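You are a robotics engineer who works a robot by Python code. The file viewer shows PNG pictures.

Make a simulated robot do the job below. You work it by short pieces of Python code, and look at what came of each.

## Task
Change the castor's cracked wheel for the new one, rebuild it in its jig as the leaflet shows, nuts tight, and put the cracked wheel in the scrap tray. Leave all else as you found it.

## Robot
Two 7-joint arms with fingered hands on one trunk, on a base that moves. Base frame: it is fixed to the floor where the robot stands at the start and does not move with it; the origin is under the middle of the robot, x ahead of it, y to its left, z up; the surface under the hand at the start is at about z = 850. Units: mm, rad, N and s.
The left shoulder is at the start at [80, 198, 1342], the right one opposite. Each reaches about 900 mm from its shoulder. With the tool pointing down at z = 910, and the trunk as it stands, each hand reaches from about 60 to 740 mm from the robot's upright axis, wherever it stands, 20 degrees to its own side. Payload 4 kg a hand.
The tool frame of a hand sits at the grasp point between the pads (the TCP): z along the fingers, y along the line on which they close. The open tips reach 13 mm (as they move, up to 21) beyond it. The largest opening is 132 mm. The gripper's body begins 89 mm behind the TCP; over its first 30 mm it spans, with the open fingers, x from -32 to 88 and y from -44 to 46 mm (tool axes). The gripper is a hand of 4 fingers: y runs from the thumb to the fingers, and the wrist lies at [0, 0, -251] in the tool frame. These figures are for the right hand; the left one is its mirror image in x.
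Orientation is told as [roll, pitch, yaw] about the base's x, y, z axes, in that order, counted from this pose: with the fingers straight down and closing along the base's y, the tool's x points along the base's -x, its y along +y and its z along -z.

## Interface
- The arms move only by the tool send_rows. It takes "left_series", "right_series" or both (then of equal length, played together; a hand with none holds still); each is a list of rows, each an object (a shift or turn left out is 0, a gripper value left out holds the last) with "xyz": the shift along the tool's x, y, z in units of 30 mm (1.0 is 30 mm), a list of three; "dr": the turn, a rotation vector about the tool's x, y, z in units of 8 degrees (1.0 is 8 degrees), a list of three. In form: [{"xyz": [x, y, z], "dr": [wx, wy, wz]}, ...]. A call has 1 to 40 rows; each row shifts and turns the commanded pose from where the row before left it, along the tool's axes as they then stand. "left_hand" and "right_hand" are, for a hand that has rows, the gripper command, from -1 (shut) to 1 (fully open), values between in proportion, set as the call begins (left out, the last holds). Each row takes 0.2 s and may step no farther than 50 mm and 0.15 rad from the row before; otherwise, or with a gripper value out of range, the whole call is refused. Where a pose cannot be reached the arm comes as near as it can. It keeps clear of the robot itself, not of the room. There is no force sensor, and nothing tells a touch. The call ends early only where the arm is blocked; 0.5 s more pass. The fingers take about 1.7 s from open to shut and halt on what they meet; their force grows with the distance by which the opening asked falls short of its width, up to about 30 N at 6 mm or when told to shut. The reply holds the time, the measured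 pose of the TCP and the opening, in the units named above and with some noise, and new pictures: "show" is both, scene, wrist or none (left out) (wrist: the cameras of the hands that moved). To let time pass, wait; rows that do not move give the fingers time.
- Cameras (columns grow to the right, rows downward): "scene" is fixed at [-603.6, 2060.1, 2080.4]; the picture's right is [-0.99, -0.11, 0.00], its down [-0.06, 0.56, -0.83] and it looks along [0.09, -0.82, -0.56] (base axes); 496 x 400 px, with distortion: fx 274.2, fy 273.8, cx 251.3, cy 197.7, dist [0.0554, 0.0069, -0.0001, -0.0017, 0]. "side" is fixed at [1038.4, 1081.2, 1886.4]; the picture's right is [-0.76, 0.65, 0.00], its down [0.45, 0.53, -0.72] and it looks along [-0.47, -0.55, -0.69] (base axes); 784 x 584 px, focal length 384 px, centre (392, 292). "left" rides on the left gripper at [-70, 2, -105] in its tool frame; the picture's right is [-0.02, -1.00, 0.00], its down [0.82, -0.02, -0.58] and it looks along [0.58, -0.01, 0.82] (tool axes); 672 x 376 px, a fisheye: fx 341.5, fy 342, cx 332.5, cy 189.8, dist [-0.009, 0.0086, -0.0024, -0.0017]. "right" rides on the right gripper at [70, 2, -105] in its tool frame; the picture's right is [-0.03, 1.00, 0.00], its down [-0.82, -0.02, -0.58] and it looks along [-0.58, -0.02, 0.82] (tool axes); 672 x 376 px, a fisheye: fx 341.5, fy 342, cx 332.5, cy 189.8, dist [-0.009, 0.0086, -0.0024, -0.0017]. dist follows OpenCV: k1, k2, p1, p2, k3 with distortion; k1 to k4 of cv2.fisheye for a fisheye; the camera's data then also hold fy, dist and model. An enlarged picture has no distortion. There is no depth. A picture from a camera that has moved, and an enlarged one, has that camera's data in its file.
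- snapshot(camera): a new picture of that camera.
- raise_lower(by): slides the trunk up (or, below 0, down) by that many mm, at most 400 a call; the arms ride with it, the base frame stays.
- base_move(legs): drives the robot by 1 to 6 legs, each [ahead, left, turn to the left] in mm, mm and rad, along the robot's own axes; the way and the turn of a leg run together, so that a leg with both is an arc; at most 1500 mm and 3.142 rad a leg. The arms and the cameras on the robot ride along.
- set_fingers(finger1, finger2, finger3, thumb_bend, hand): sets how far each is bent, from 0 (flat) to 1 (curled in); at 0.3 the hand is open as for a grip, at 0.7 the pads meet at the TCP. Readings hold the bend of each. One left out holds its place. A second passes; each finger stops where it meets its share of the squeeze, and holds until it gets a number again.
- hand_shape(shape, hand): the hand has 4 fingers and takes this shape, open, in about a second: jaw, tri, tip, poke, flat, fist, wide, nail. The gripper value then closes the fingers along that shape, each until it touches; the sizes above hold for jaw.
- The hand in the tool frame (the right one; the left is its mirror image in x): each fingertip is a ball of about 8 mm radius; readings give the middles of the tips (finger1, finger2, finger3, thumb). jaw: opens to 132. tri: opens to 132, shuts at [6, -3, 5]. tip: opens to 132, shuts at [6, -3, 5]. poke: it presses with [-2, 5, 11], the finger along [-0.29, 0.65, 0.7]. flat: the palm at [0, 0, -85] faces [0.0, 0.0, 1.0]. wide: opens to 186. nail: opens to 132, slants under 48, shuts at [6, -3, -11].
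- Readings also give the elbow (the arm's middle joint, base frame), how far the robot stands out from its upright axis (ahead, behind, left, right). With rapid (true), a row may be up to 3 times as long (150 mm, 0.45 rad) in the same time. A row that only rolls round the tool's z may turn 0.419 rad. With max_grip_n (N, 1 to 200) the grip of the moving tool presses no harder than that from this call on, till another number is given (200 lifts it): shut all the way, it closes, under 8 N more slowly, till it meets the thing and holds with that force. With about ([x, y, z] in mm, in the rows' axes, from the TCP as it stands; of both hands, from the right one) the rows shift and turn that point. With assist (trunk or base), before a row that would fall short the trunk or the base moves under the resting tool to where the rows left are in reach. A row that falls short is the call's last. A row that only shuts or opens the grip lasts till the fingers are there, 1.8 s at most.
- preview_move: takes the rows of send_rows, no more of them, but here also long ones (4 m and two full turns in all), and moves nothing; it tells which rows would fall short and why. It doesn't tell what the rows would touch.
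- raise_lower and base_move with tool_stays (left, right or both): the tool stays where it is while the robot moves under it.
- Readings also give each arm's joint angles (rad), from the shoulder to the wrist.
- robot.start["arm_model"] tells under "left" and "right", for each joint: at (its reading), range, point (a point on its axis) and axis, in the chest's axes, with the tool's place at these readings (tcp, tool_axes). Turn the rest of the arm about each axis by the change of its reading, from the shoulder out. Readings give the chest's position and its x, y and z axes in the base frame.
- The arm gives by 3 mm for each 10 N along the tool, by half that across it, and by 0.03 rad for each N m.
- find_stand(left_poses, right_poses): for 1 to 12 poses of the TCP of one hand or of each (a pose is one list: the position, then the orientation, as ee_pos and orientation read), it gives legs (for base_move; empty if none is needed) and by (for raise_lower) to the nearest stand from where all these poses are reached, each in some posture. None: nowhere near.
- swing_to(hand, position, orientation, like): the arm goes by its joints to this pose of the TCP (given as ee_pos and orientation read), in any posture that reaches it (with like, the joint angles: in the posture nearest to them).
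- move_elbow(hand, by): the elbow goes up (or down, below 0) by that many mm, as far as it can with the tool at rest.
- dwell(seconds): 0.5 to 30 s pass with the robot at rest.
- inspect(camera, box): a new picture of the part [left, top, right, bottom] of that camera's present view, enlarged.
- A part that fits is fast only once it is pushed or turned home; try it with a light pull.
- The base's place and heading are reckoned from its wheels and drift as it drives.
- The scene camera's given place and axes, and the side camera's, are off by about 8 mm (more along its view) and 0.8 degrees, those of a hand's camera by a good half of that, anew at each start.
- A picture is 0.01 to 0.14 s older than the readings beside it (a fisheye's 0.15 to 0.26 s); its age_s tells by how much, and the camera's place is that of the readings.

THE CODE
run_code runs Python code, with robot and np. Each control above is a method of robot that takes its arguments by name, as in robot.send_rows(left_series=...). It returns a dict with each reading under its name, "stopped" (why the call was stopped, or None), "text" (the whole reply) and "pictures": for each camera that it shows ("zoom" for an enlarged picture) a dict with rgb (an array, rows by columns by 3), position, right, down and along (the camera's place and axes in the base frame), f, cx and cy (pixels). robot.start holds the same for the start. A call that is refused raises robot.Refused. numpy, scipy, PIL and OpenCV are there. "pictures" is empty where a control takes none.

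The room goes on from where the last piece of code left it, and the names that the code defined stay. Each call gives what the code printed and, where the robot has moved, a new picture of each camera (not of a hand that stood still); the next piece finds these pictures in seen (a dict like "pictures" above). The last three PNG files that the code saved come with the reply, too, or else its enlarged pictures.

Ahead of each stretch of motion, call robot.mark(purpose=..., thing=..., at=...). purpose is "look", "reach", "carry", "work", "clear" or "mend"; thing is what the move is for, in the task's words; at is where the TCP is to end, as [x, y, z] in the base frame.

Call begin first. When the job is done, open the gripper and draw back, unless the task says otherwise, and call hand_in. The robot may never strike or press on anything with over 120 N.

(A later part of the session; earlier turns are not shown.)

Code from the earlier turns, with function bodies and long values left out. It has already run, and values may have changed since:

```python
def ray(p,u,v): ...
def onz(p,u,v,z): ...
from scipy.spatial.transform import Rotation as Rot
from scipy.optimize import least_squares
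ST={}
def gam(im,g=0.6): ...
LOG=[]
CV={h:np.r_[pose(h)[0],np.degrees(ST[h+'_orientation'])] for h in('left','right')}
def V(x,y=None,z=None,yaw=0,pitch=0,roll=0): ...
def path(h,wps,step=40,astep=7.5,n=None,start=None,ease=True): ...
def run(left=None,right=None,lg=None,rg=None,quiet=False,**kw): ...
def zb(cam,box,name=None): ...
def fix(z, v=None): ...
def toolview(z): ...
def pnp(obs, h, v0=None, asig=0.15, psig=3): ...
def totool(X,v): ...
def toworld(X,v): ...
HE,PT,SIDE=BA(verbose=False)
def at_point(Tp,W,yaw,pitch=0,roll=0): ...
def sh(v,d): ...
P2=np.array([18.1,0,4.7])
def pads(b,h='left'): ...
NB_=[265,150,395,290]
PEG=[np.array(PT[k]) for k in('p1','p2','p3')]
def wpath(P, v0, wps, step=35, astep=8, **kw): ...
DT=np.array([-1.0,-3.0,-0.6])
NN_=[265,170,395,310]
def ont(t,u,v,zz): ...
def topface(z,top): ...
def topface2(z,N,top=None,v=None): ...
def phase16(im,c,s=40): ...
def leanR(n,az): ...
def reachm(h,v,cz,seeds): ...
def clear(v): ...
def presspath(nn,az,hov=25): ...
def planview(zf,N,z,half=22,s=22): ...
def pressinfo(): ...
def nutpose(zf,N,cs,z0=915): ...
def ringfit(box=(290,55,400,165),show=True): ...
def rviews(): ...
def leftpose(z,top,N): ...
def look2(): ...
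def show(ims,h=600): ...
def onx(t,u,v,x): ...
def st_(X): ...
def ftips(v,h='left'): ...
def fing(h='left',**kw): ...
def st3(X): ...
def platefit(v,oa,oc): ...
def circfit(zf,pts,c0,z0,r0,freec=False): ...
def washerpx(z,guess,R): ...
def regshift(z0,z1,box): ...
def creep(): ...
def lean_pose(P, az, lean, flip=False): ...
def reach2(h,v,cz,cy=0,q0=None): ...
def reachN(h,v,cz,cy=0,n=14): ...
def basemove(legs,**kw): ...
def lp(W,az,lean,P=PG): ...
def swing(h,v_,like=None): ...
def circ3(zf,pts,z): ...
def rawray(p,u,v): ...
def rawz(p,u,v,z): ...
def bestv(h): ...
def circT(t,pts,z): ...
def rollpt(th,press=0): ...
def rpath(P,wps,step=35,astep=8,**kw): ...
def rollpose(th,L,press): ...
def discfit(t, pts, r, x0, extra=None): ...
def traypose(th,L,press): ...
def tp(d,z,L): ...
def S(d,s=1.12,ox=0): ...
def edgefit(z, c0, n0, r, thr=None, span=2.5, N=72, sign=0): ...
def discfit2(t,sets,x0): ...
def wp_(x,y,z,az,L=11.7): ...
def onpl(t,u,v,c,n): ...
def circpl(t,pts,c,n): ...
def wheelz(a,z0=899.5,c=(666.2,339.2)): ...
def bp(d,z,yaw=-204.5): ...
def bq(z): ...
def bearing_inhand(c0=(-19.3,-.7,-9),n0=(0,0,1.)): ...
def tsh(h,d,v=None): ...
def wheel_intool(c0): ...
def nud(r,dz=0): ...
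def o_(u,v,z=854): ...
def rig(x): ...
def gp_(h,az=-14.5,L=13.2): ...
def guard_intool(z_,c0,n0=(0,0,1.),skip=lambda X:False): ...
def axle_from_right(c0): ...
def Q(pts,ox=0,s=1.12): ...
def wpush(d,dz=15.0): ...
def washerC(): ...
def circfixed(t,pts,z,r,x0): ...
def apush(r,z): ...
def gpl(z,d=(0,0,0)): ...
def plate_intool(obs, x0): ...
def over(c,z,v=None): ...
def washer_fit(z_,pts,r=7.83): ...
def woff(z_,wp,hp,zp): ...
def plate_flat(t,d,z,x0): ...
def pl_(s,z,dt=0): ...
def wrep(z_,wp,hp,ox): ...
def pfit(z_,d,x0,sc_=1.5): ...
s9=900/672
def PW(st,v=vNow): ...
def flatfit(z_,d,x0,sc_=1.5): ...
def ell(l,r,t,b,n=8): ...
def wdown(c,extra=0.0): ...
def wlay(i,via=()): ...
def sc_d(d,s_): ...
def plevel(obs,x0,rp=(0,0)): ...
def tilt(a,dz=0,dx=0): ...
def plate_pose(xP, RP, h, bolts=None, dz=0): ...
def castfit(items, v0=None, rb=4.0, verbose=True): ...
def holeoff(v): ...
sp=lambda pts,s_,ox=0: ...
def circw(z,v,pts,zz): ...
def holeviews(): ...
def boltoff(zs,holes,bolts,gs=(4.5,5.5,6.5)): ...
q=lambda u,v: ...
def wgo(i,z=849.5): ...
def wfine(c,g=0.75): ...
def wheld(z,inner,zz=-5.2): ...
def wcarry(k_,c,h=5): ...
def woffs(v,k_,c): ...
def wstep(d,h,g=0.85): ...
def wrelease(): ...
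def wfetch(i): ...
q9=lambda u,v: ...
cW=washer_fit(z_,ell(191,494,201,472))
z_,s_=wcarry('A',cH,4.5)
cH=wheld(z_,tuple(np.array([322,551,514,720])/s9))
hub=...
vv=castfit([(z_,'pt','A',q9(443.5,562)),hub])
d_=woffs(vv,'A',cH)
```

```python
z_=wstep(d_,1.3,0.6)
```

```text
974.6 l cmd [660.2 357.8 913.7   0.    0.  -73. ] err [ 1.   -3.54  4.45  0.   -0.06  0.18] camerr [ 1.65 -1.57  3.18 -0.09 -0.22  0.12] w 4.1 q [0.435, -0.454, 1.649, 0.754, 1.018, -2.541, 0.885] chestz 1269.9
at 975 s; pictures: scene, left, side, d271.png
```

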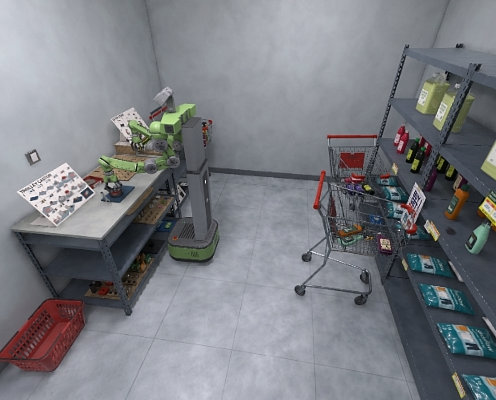

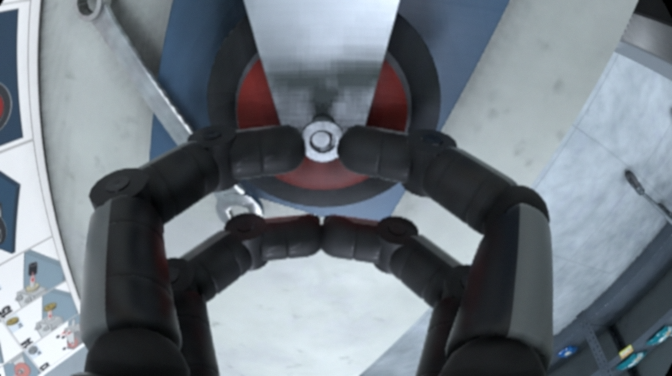

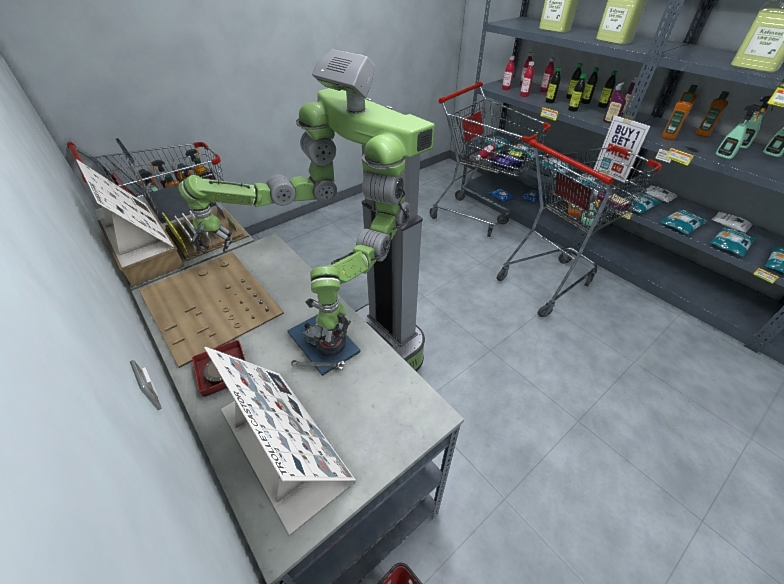

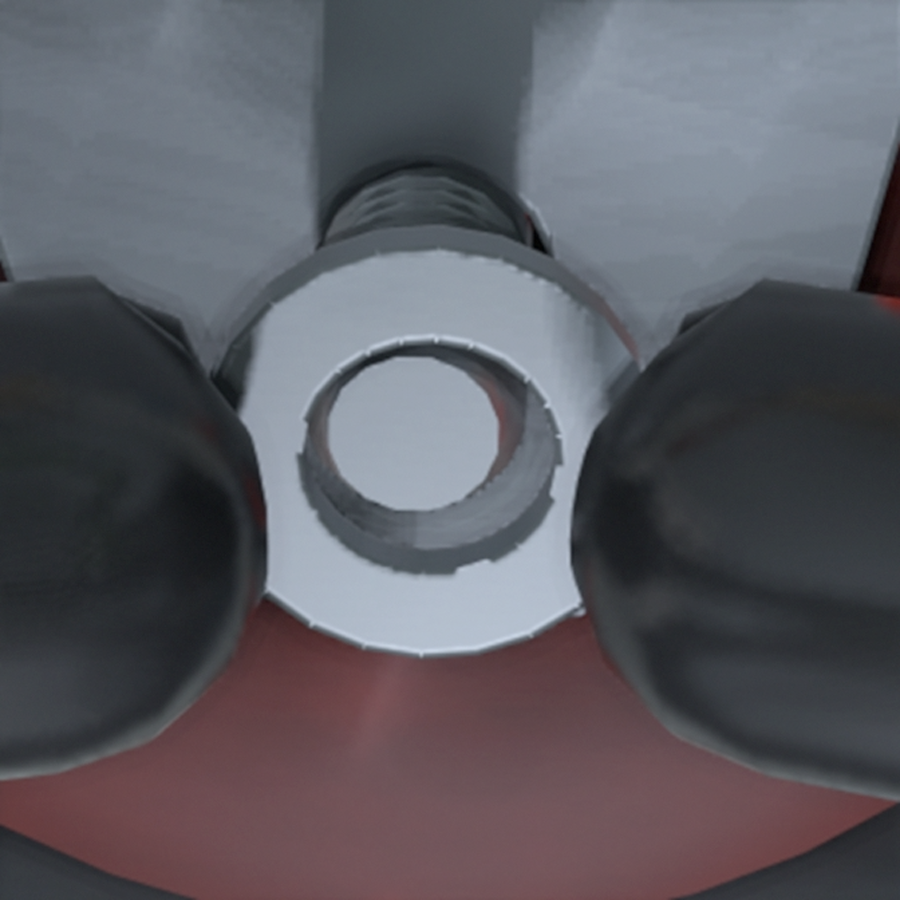

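```python
v1=tsh('left',[0.2,0.45,4.3])
run(left=[tsh('left',[0.2,0.45,1.0]),tsh('left',[0.2,0.45,2.7]),v1,v1,v1])
z1=zb('left',[295,112,355,172]);show([gam(z1['rgb'],0.8)],700)
print(PEG,NB_,NN_,DT,P2)
```

```text
975.7 l cmd [660.6 358.2 909.4   0.    0.  -73. ] err [ 0.13 -2.87  4.15  0.11 -0.06  0.18] camerr [ 0.88 -0.27  3.03 -0.03 -0.26  0.21] w 4.1 q [0.436, -0.45, 1.632, 0.763, 1.007, -2.527, 0.873] chestz 1269.9
[array([750.837,  41.503, 869.332]), array([749.744,  -8.239, 869.096]), array([748.407, -58.284, 868.893])] [265, 150, 395, 290] [265, 170, 395, 310] [-1.  -3.  -0.6] [18.1  0.   4.7]
at 976 s; pictures: scene, left, side, d272.png
```

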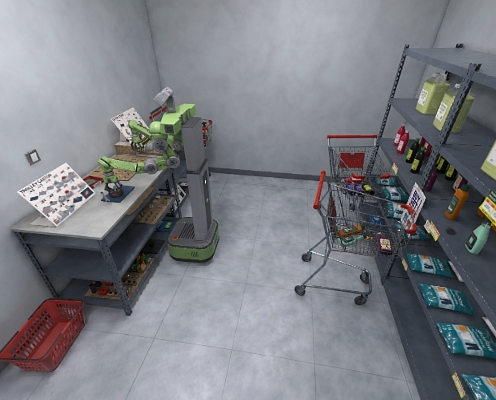

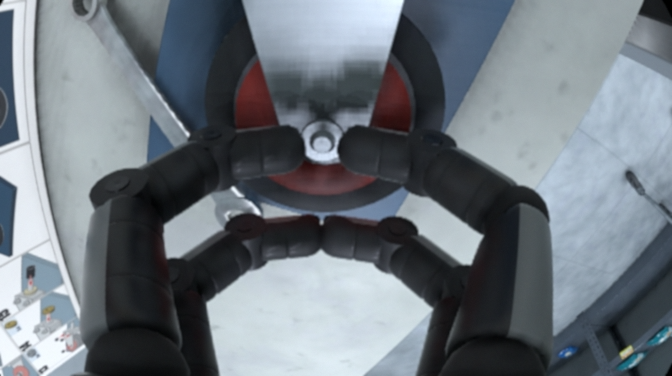

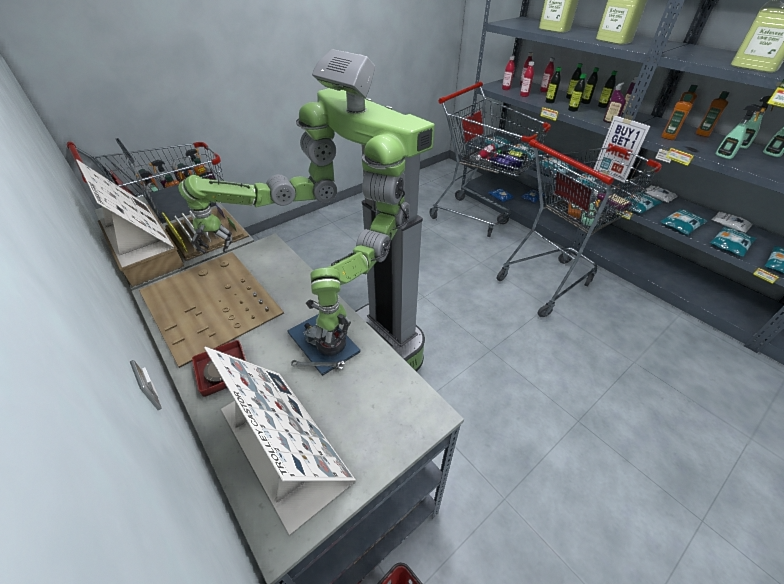

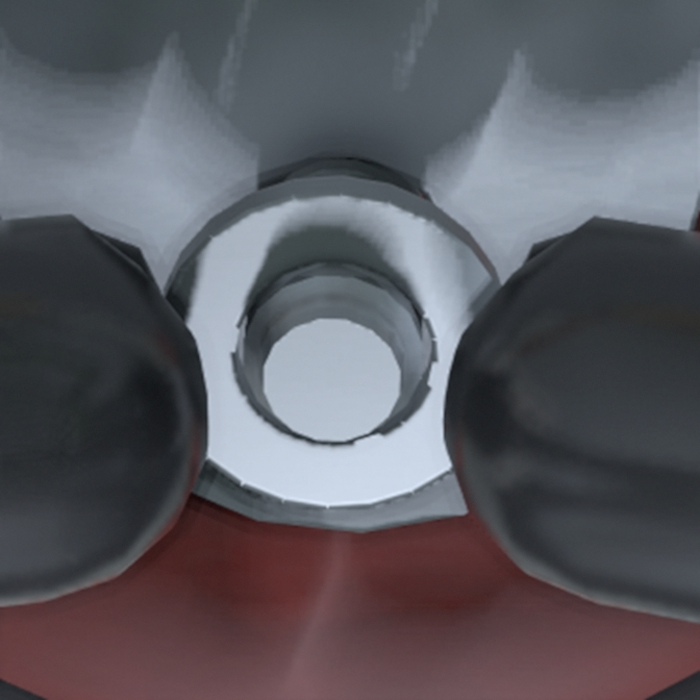

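```python
z1=wrelease()
YP=-20
def nuthover(k,h=9):
    return at_point(P2,np.r_[PEG[k][:2],868.05+h]-DN,YP)
DN=np.array([0.5,-0.5,3.0])
v2=nuthover(0,11);v0_=CV['left'].copy()
robot.mark(purpose='reach',thing='nut on its peg',at=list(v2[:3].round(1)))
run(left=[sh(v0_,[0,0,10]),sh(v0_,[2,-4,26]),sh(v0_,[8,-20,36])],max_grip_n=12,quiet=True)
s1=zb('left',[185,0,465,290])
fing('left',finger1=0.0,thumb_bend=0.0,finger2=0.625,finger3=0.625)
run(left=path('left',[V(720,200,945,-50),sh(v2,[-4,22,22]),v2],step=42)+[v2,v2])
print(ST['left_fingertips'])
s_=zb('left',[175,10,475,330]);show([z1['rgb'],s1['rgb']],672);show([s_['rgb']],1008)
```

```text
979.6 left [[-18.4, 34.4, -4.5], [17.4, 8.4, -6.9], [17.0, -8.3, -8.3], [-18.5, -65.6, 0.3]] err [ 0.9 -1.5  4.2  0.  -0.1  0.3]
983.2 l cmd [767.3  35.8 880.8   0.    0.  -20. ] err [ 2.05 -2.51  4.55  0.06  0.11  0.18] camerr [ 3.16 -2.56  4.31  0.07 -0.03  0.1 ] w 170.0 q [-0.325, 0.075, 1.365, 0.319, 0.773, -2.194, 2.327] chestz 1269.3
[[-18.1, 78.9, -2.0], [18.1, 21.2, 4.5], [17.6, -20.7, 5.5], [-18.0, -104.6, -15.0]]
at 983 s; pictures: scene, left, side, d273.png, d274.png
```

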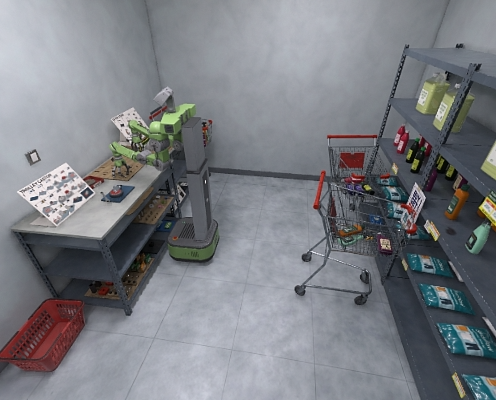

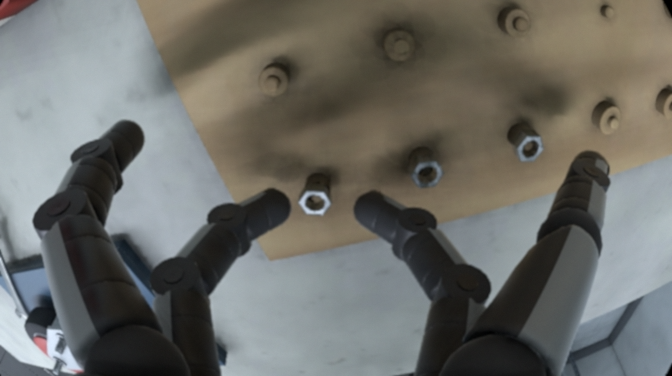

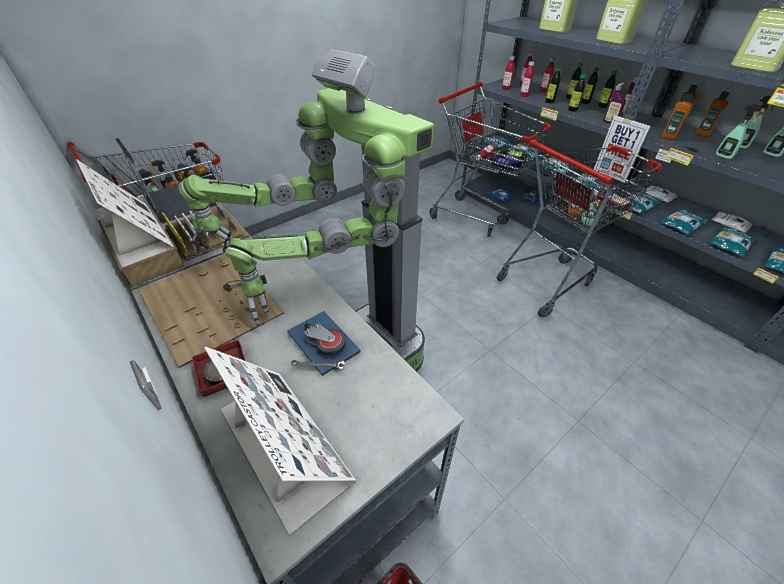

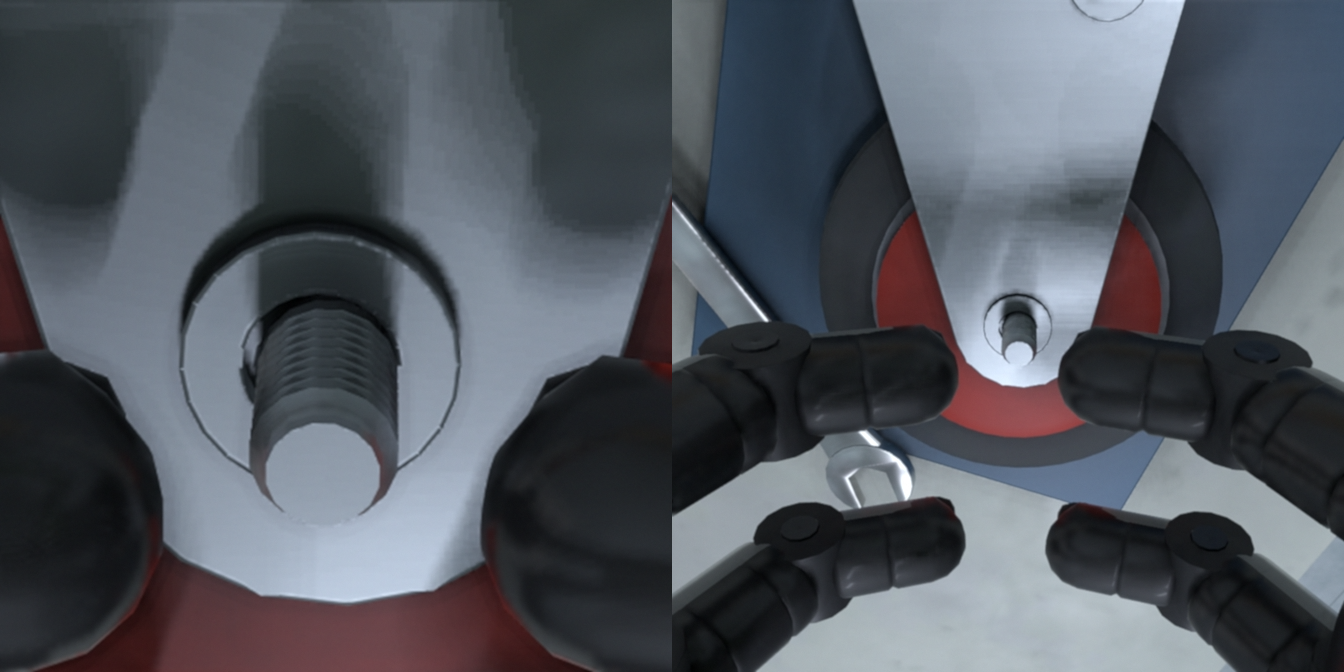

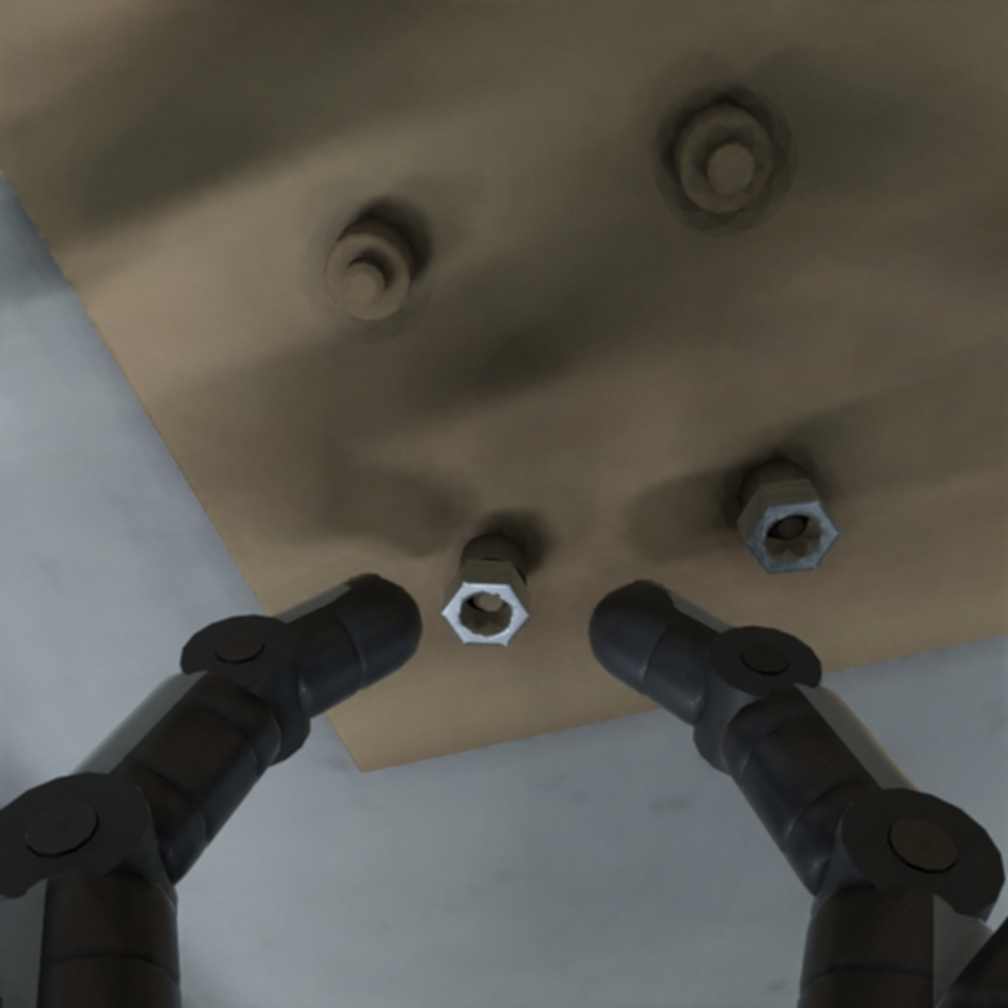

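```python
for k_ in range(3): PT['n%d'%k_]=np.r_[PEG[k_][:2],871.3]
vv=pnp([(s_,{'p5':q(363,281),'p6':q(731,167),'n0':q(485,614),'n1':q(793,537)})],'left')
zf=fix(s_,vv)
def hexang(zf,cs,z):
    P=np.array([onz(zf,*c,z) for c in cs]);c=P.mean(0);a=np.degrees(np.angle(np.exp(6j*np.arctan2(*(P-c)[:,1::-1].T)).mean()))/6;return c.round(1),round(a%60,1),np.linalg.norm(P-c,axis=1).mean().round(2)
print(hexang(zf,[q(441,612),q(465,582),q(508,584),q(529,615),q(507,646),q(463,644)],871.3))
print(hexang(zf,[q(746,539),q(769,505),q(816,501),q(839,535),q(815,569),q(768,573)],871.3))
print([l for l in LOG[-1].split('\n') if 'allow' in l or 'bend' in l])
zn=zb('left',[500,115,560,175]);show([zn['rgb']],500)
```

```text
pnp [767.87  32.71 882.56   0.04  -0.19 -19.47] d [ 0.53 -3.1   1.81  0.04 -0.19  0.53] res 0.6
(array([750.2,  42.1, 871.3]), np.float64(9.5), np.float64(7.32))
(array([750. ,  -8.1, 871.3]), np.float64(18.5), np.float64(7.21))
['left_bend: [0.26, 0.62, 0.62, 0.15]', 'right_bend: [0.52, 0.52, 0.52, 0.4]', "left joints allow a turn about the tool's z of: [5.76, -0.698]"]
at 983 s; pictures: d275.png
```

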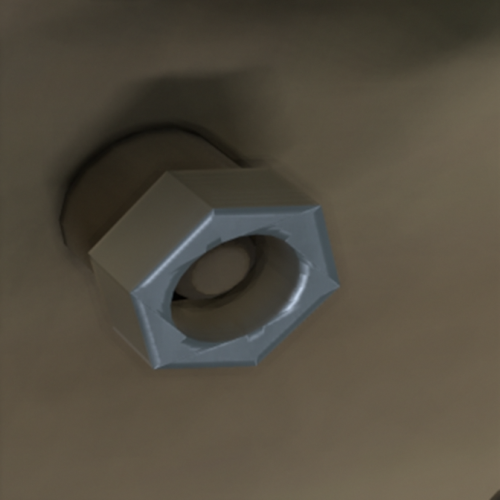

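```python
fing('left',finger1=0.0)
d_=vv-CV['left'];DN=d_[:3].copy()
v2=at_point(P2,np.array([750.2,42.1,868.05+1.0])-DN,9.0)
run(left=wpath(P2,CV['left'],[np.r_[toworld(P2,v2)+[0,0,4],0,0,4],np.r_[toworld(P2,v2),0,0,9]],step=5,astep=7.5)+[v2,v2])
print(ST['left_fingertips'])
s_=zb('left',[175,10,475,330]);zn=zb('left',[280,175,370,265]);show([s_['rgb'],gam(zn['rgb'],.7)],900)
```

```text
984.5 left [[-18.5, 90.1, -4.8], [18.1, 21.2, 4.5], [17.6, -20.7, 5.5], [-18.0, -104.6, -15.0]] err [ 2.1 -2.5  4.5  0.1  0.1  0.2]
986.2 l cmd [767.5  48.  871.9   0.    0.    9. ] err [ 2.75 -0.53  5.16  0.11  0.06  0.51] camerr [ 3.51 -0.82  4.08  0.18  0.02  0.33] w 195.2 q [-0.295, 0.065, 1.417, 0.227, 0.723, -2.114, 2.759] chestz 1269.3
[[-18.2, 105.7, -15.6], [18.1, 21.2, 4.5], [17.6, -20.7, 5.5], [-18.1, -103.7, -13.7]]
at 986 s; pictures: scene, left, side, d276.png
```

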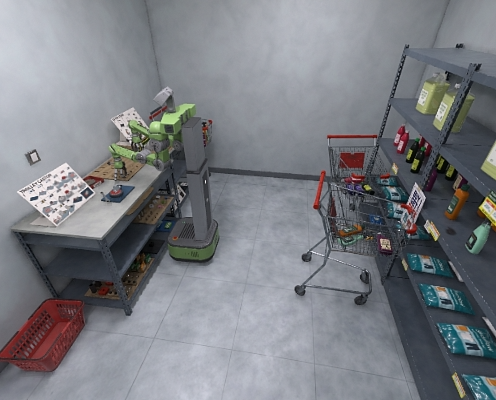

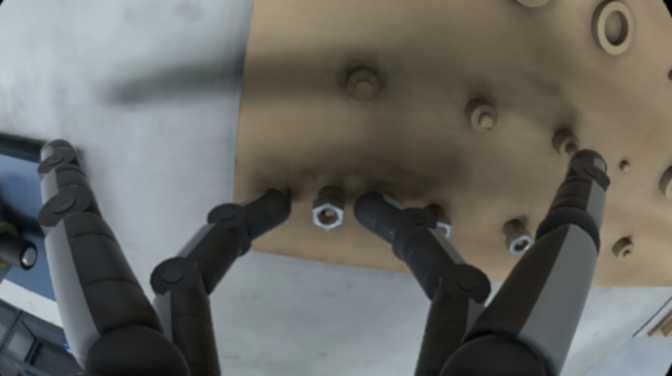

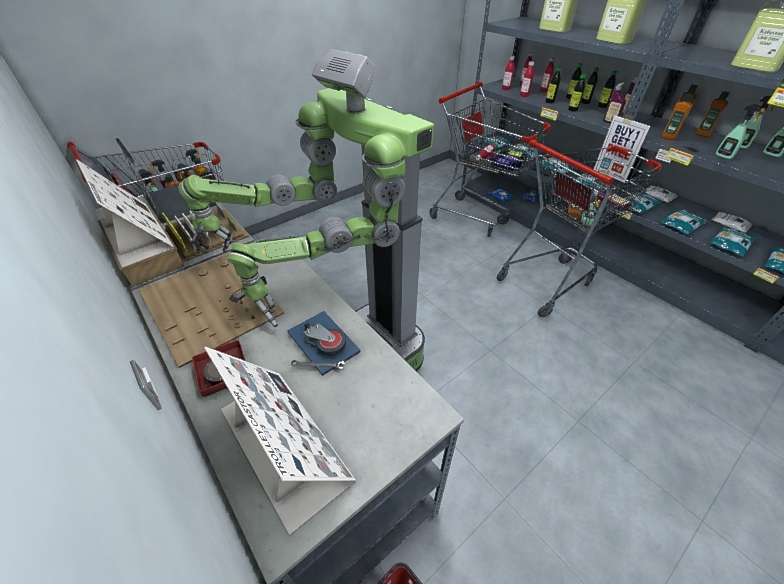

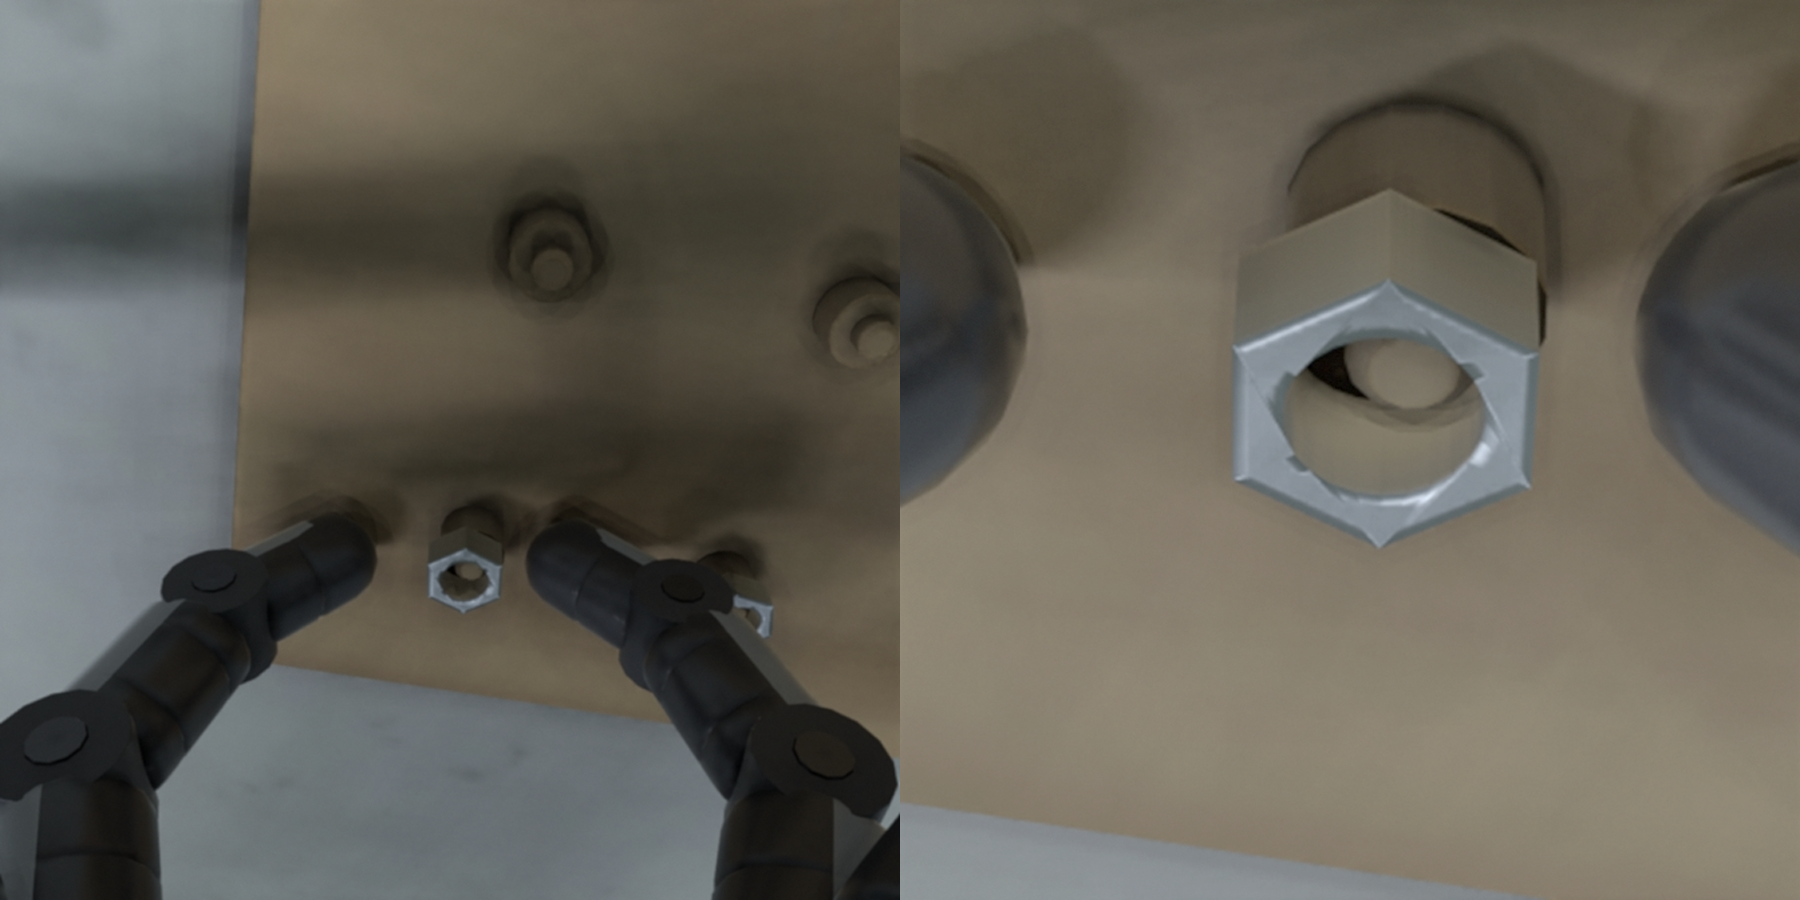

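```python
def nutT(z,cs,sc_=s9,free=False,r=7.5):
    t=toolview(z);cs=[(u/sc_,v/sc_) for u,v in cs]
    def pts(x):
        R=Rot.from_euler('xy',x[4:6] if free else [0,0],degrees=True).as_matrix();a=np.radians(x[3]+60*np.arange(6));return x[:3]+(R@np.c_[r*np.cos(a),r*np.sin(a),np.zeros(6)].T).T
    def f(x):
        P=pts(x);E=[]
        for c in cs:
            d=ray(t,*c);e=np.cross(P-t['position'],d);E+=list(e[np.argmin(np.linalg.norm(e,axis=1))])
        return np.r_[E,x[4:6]*0.002]
    c0=np.mean([ont(t,*c,2) for c in cs],0)
    s=min((least_squares(f,np.r_[c0,a0,0,0]) for a0 in (0,20,40)),key=lambda s:s.cost);x=s.x
    print('nut top in tool',x[:3].round(2),'ang',round((x[3]+30)%60-30,1),'tilt',x[4:].round(1),'res',np.abs(s.fun).max().round(2));return x
cs=[(488,281),(639,351),(632,487),(479,548),(334,480),(333,347)]
xn=nutT(zn,cs);nutT(zn,cs,free=True)
vv=pnp([(s_,{'p5':q9(552,268),'p6':q9(877,340),'n0':q9(466,580)})],'left');print(totool(PT['n0'],vv))
```

```text
nut top in tool [20.62 -2.88  2.92] ang -0.1 tilt [0. 0.] res 0.1
nut top in tool [20.63 -2.88  2.93] ang 0.1 tilt [-0.6  0. ] res 0.07
pnp [769.18  47.89 873.39   0.01  -0.08   9.55] d [ 1.63 -0.13  1.45  0.01 -0.08  0.55] res 0.39
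[19.156 -3.257  2.06 ]
at 986 s; pictures: none, as the robot has not moved
```

```python
v1=tsh('left',[1.8,-2.7,0.4])
run(left=[v1,v1,v1])
z1=zb('left',[280,175,370,265])
pads(0.75)
zn=zb('left',[280,175,370,265]);show([gam(z1['rgb'],.7),gam(zn['rgb'],.7)],900)
```

```text
987.0 l cmd [766.2  45.1 871.5   0.    0.    9. ] err [1.81 0.42 4.56 0.11 0.06 0.4 ] camerr [ 3.23 -0.56  2.39  0.1  -0.06  0.29] w 195.3 q [-0.302, 0.058, 1.421, 0.229, 0.723, -2.112, 2.763] chestz 1269.3
  987.9 pads [[18.1, 12.0, 3.3], [18.1, -12.7, 2.7]]
at 988 s; pictures: scene, side, d277.png
```

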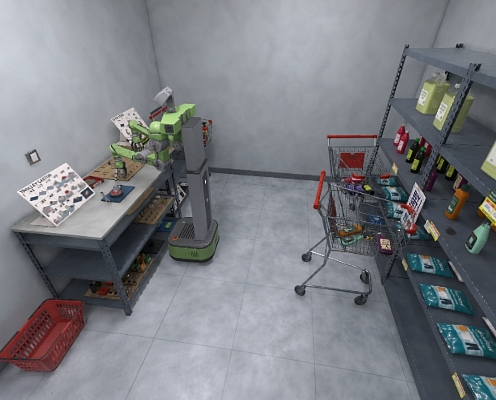

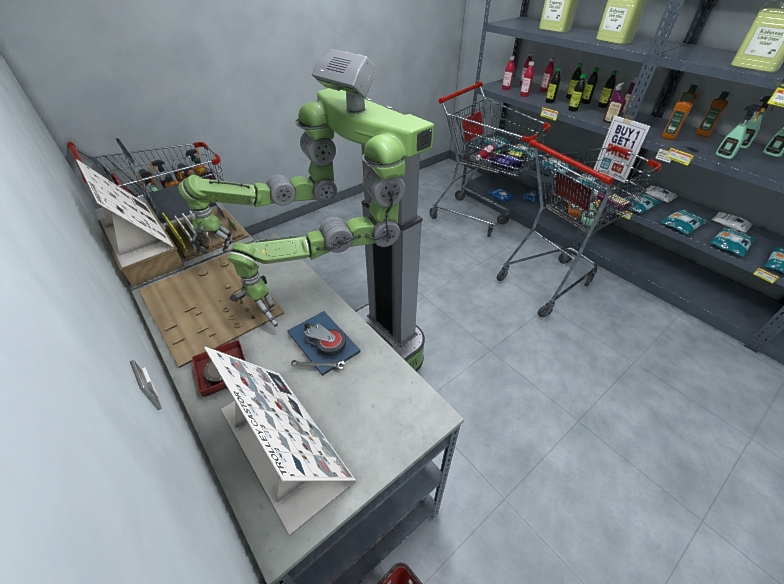

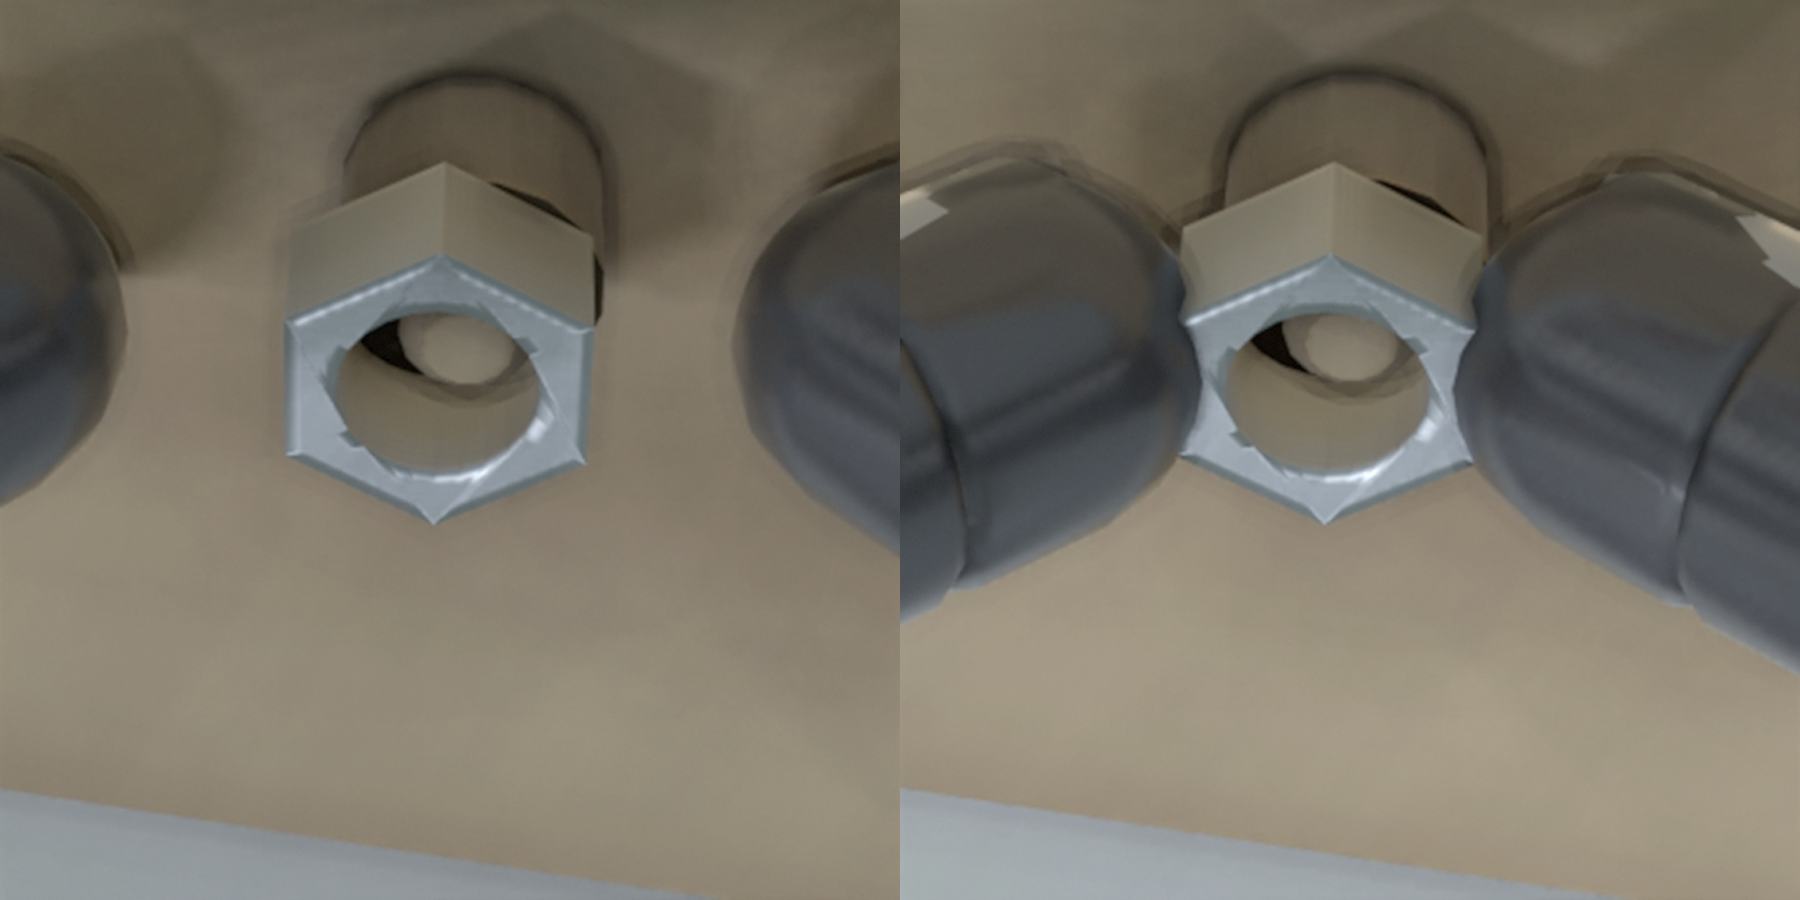

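```python
xn=nutT(zn,[(431,254),(582,329),(574,464),(425,524),(281,455),(282,321)])
robot.mark(purpose='carry',thing='nut onto bolt C',at=[720,275,935])
v0_=CV['left'].copy()
run(left=[sh(v0_,[0,0,2.5]),sh(v0_,[0,0,7]),sh(v0_,[0,2,15]),sh(v0_,[-1,6,22])])
print(ST['left_fingertips'])
zn=zb('left',[280,175,370,265]);show([gam(zn['rgb'],.7)],900)
```

```text
nut top in tool [20.81 -0.47  4.7 ] ang 0.4 tilt [0. 0.] res 0.1
989.2 l cmd [765.2  51.1 893.5   0.    0.    9. ] err [ 2.91 -0.48  4.56  0.06  0.06  0.4 ] camerr [ 3.63 -0.5   4.92  0.14 -0.12  0.32] w 195.1 q [-0.291, 0.051, 1.484, 0.223, 0.768, -2.19, 2.8] chestz 1267.2
[[-18.2, 105.7, -15.6], [18.1, 12.0, 3.3], [18.1, -12.7, 2.7], [-18.1, -103.7, -13.7]]
at 989 s; pictures: scene, left, side, d278.png
```

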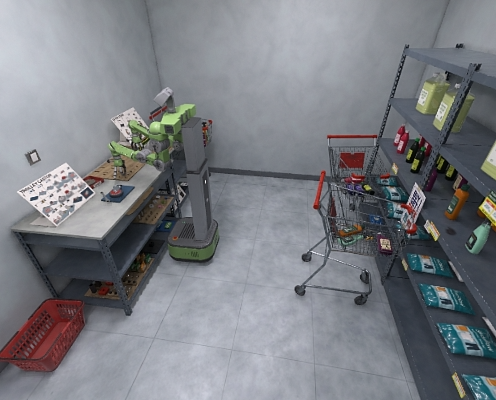

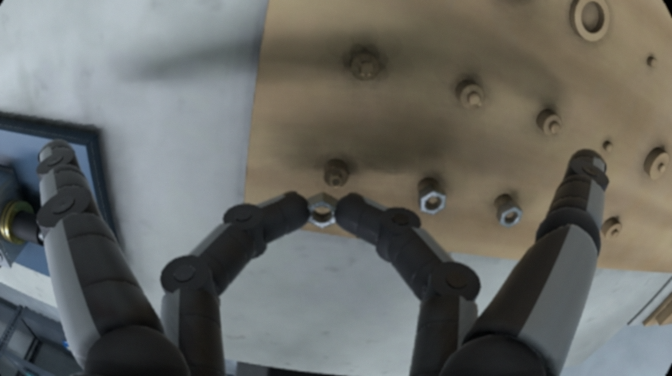

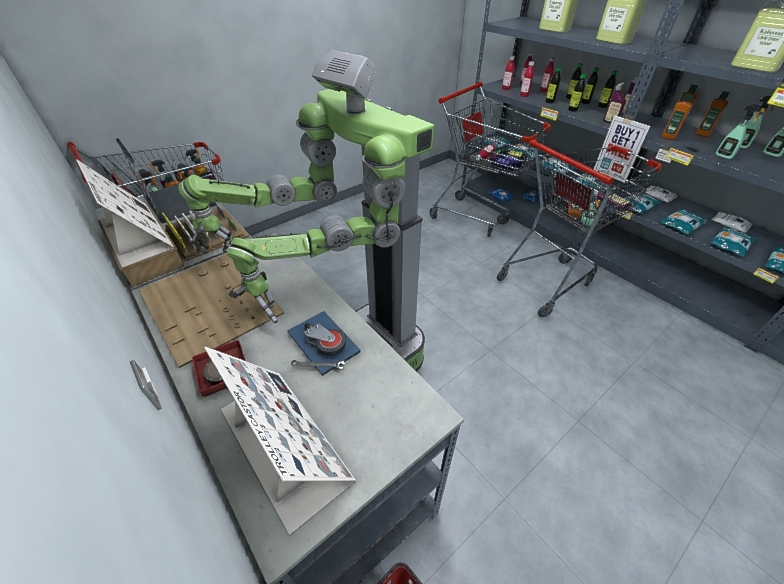

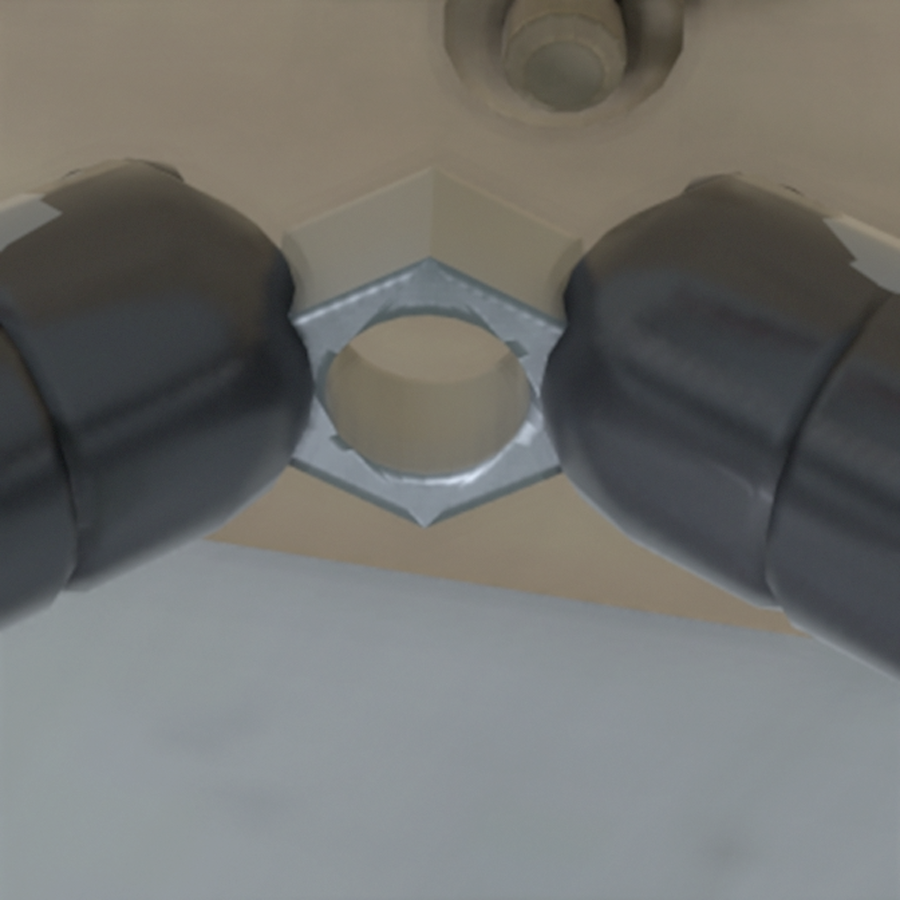

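```python
xn=nutT(z1,[(443,254),(595,329),(587,464),(434,524),(285,455),(286,321)])
tN=toolview(zn);NT=ont(tN,427/s9,392/s9,2.8);print(NT)
NH=6.5
DJ=np.array([1.5,-0.5,3.6])
def ncarry(k_,NT,h=5,yaw=28):
    v=at_point(NT+[0,0,NH],PT[k_]+[0,0,h]-DJ,yaw)
    robot.mark(purpose='carry',thing='nut onto bolt '+k_,at=list(v[:3].round(1)))
    c=CV['left'];mid=(c+v)/2;mid[2]=948
    run(left=path('left',[mid,sh(v,[3,-14,9]),v],step=42)+[v,v])
    z=zb('left',[280,160,370,250]);s_=zb('left',[125,40,525,370]);show([gam(z['rgb'],.75),s_['rgb']],900);return z,s_
zn,s_=ncarry('C',NT)
```

```text
nut top in tool [19.08 -0.9   2.63] ang 0.6 tilt [0. 0.] res 0.07
[19.167 -0.412  2.8  ]
991.9 l cmd [721.9 279.  931.1   0.    0.   28. ] err [1.95 1.6  3.12 0.   0.   0.3 ] camerr [ 3.27  0.22  0.94 -0.   -0.07  0.29] w 195.1 q [0.211, -0.251, 1.667, 0.506, 0.972, -2.484, 2.829] chestz 1267.5
at 992 s; pictures: scene, left, side, d279.png
```

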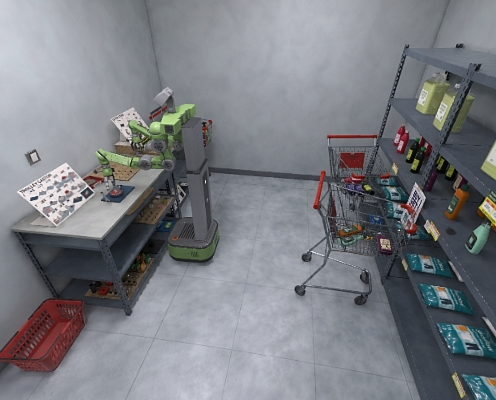

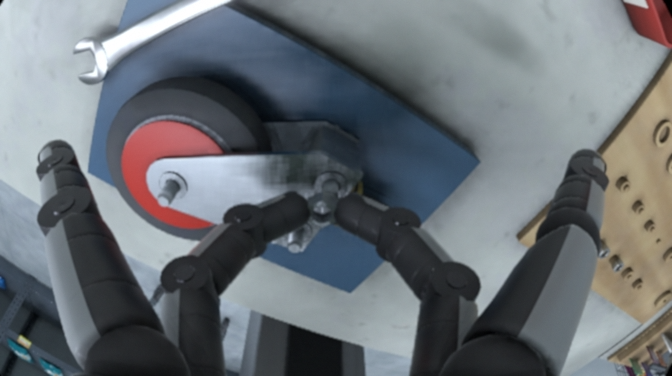

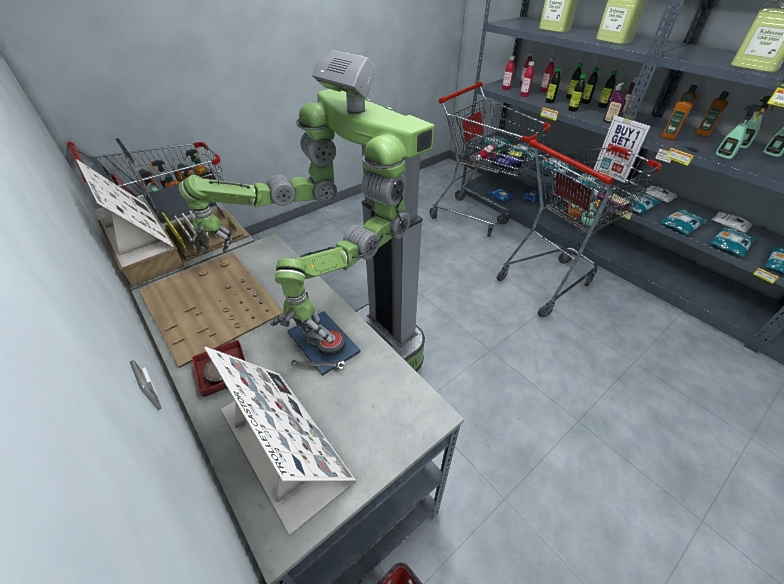

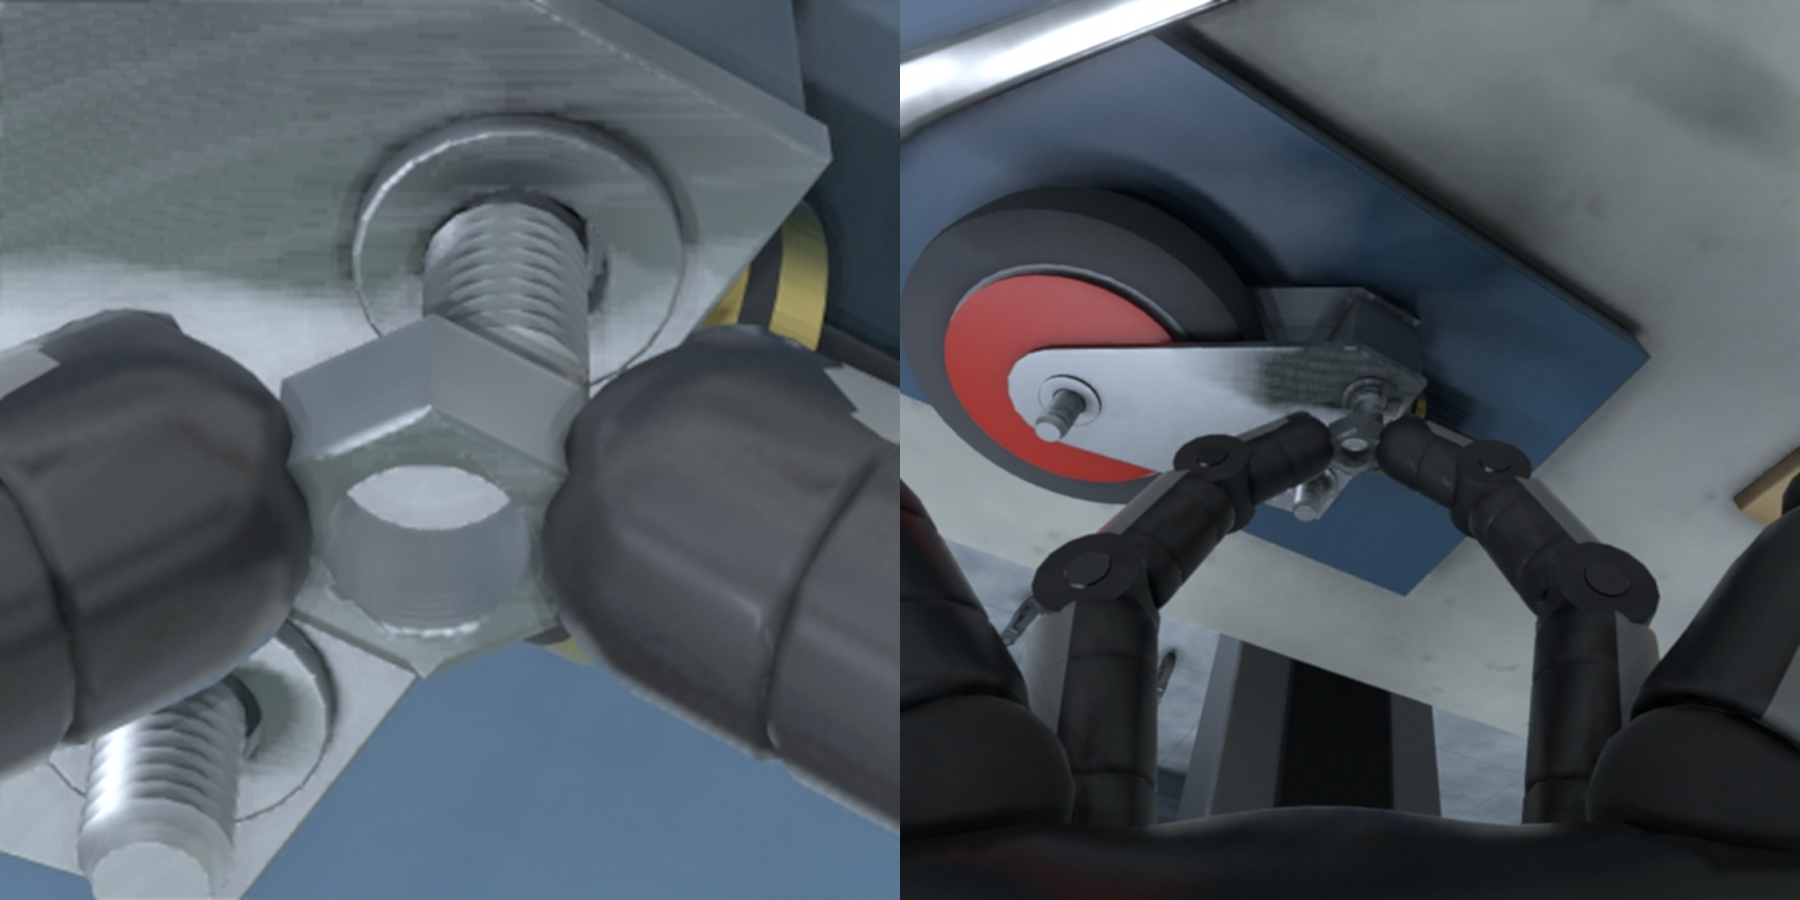

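```python
zA=zb('left',[145,180,185,220]);zB=zb('left',[275,228,315,268]);zj1=zb('left',[330,272,370,312]);show([gam(z['rgb'],.8) for z in (zA,zB,zj1)],620)
```

```text
at 992 s; pictures: d280.png
```

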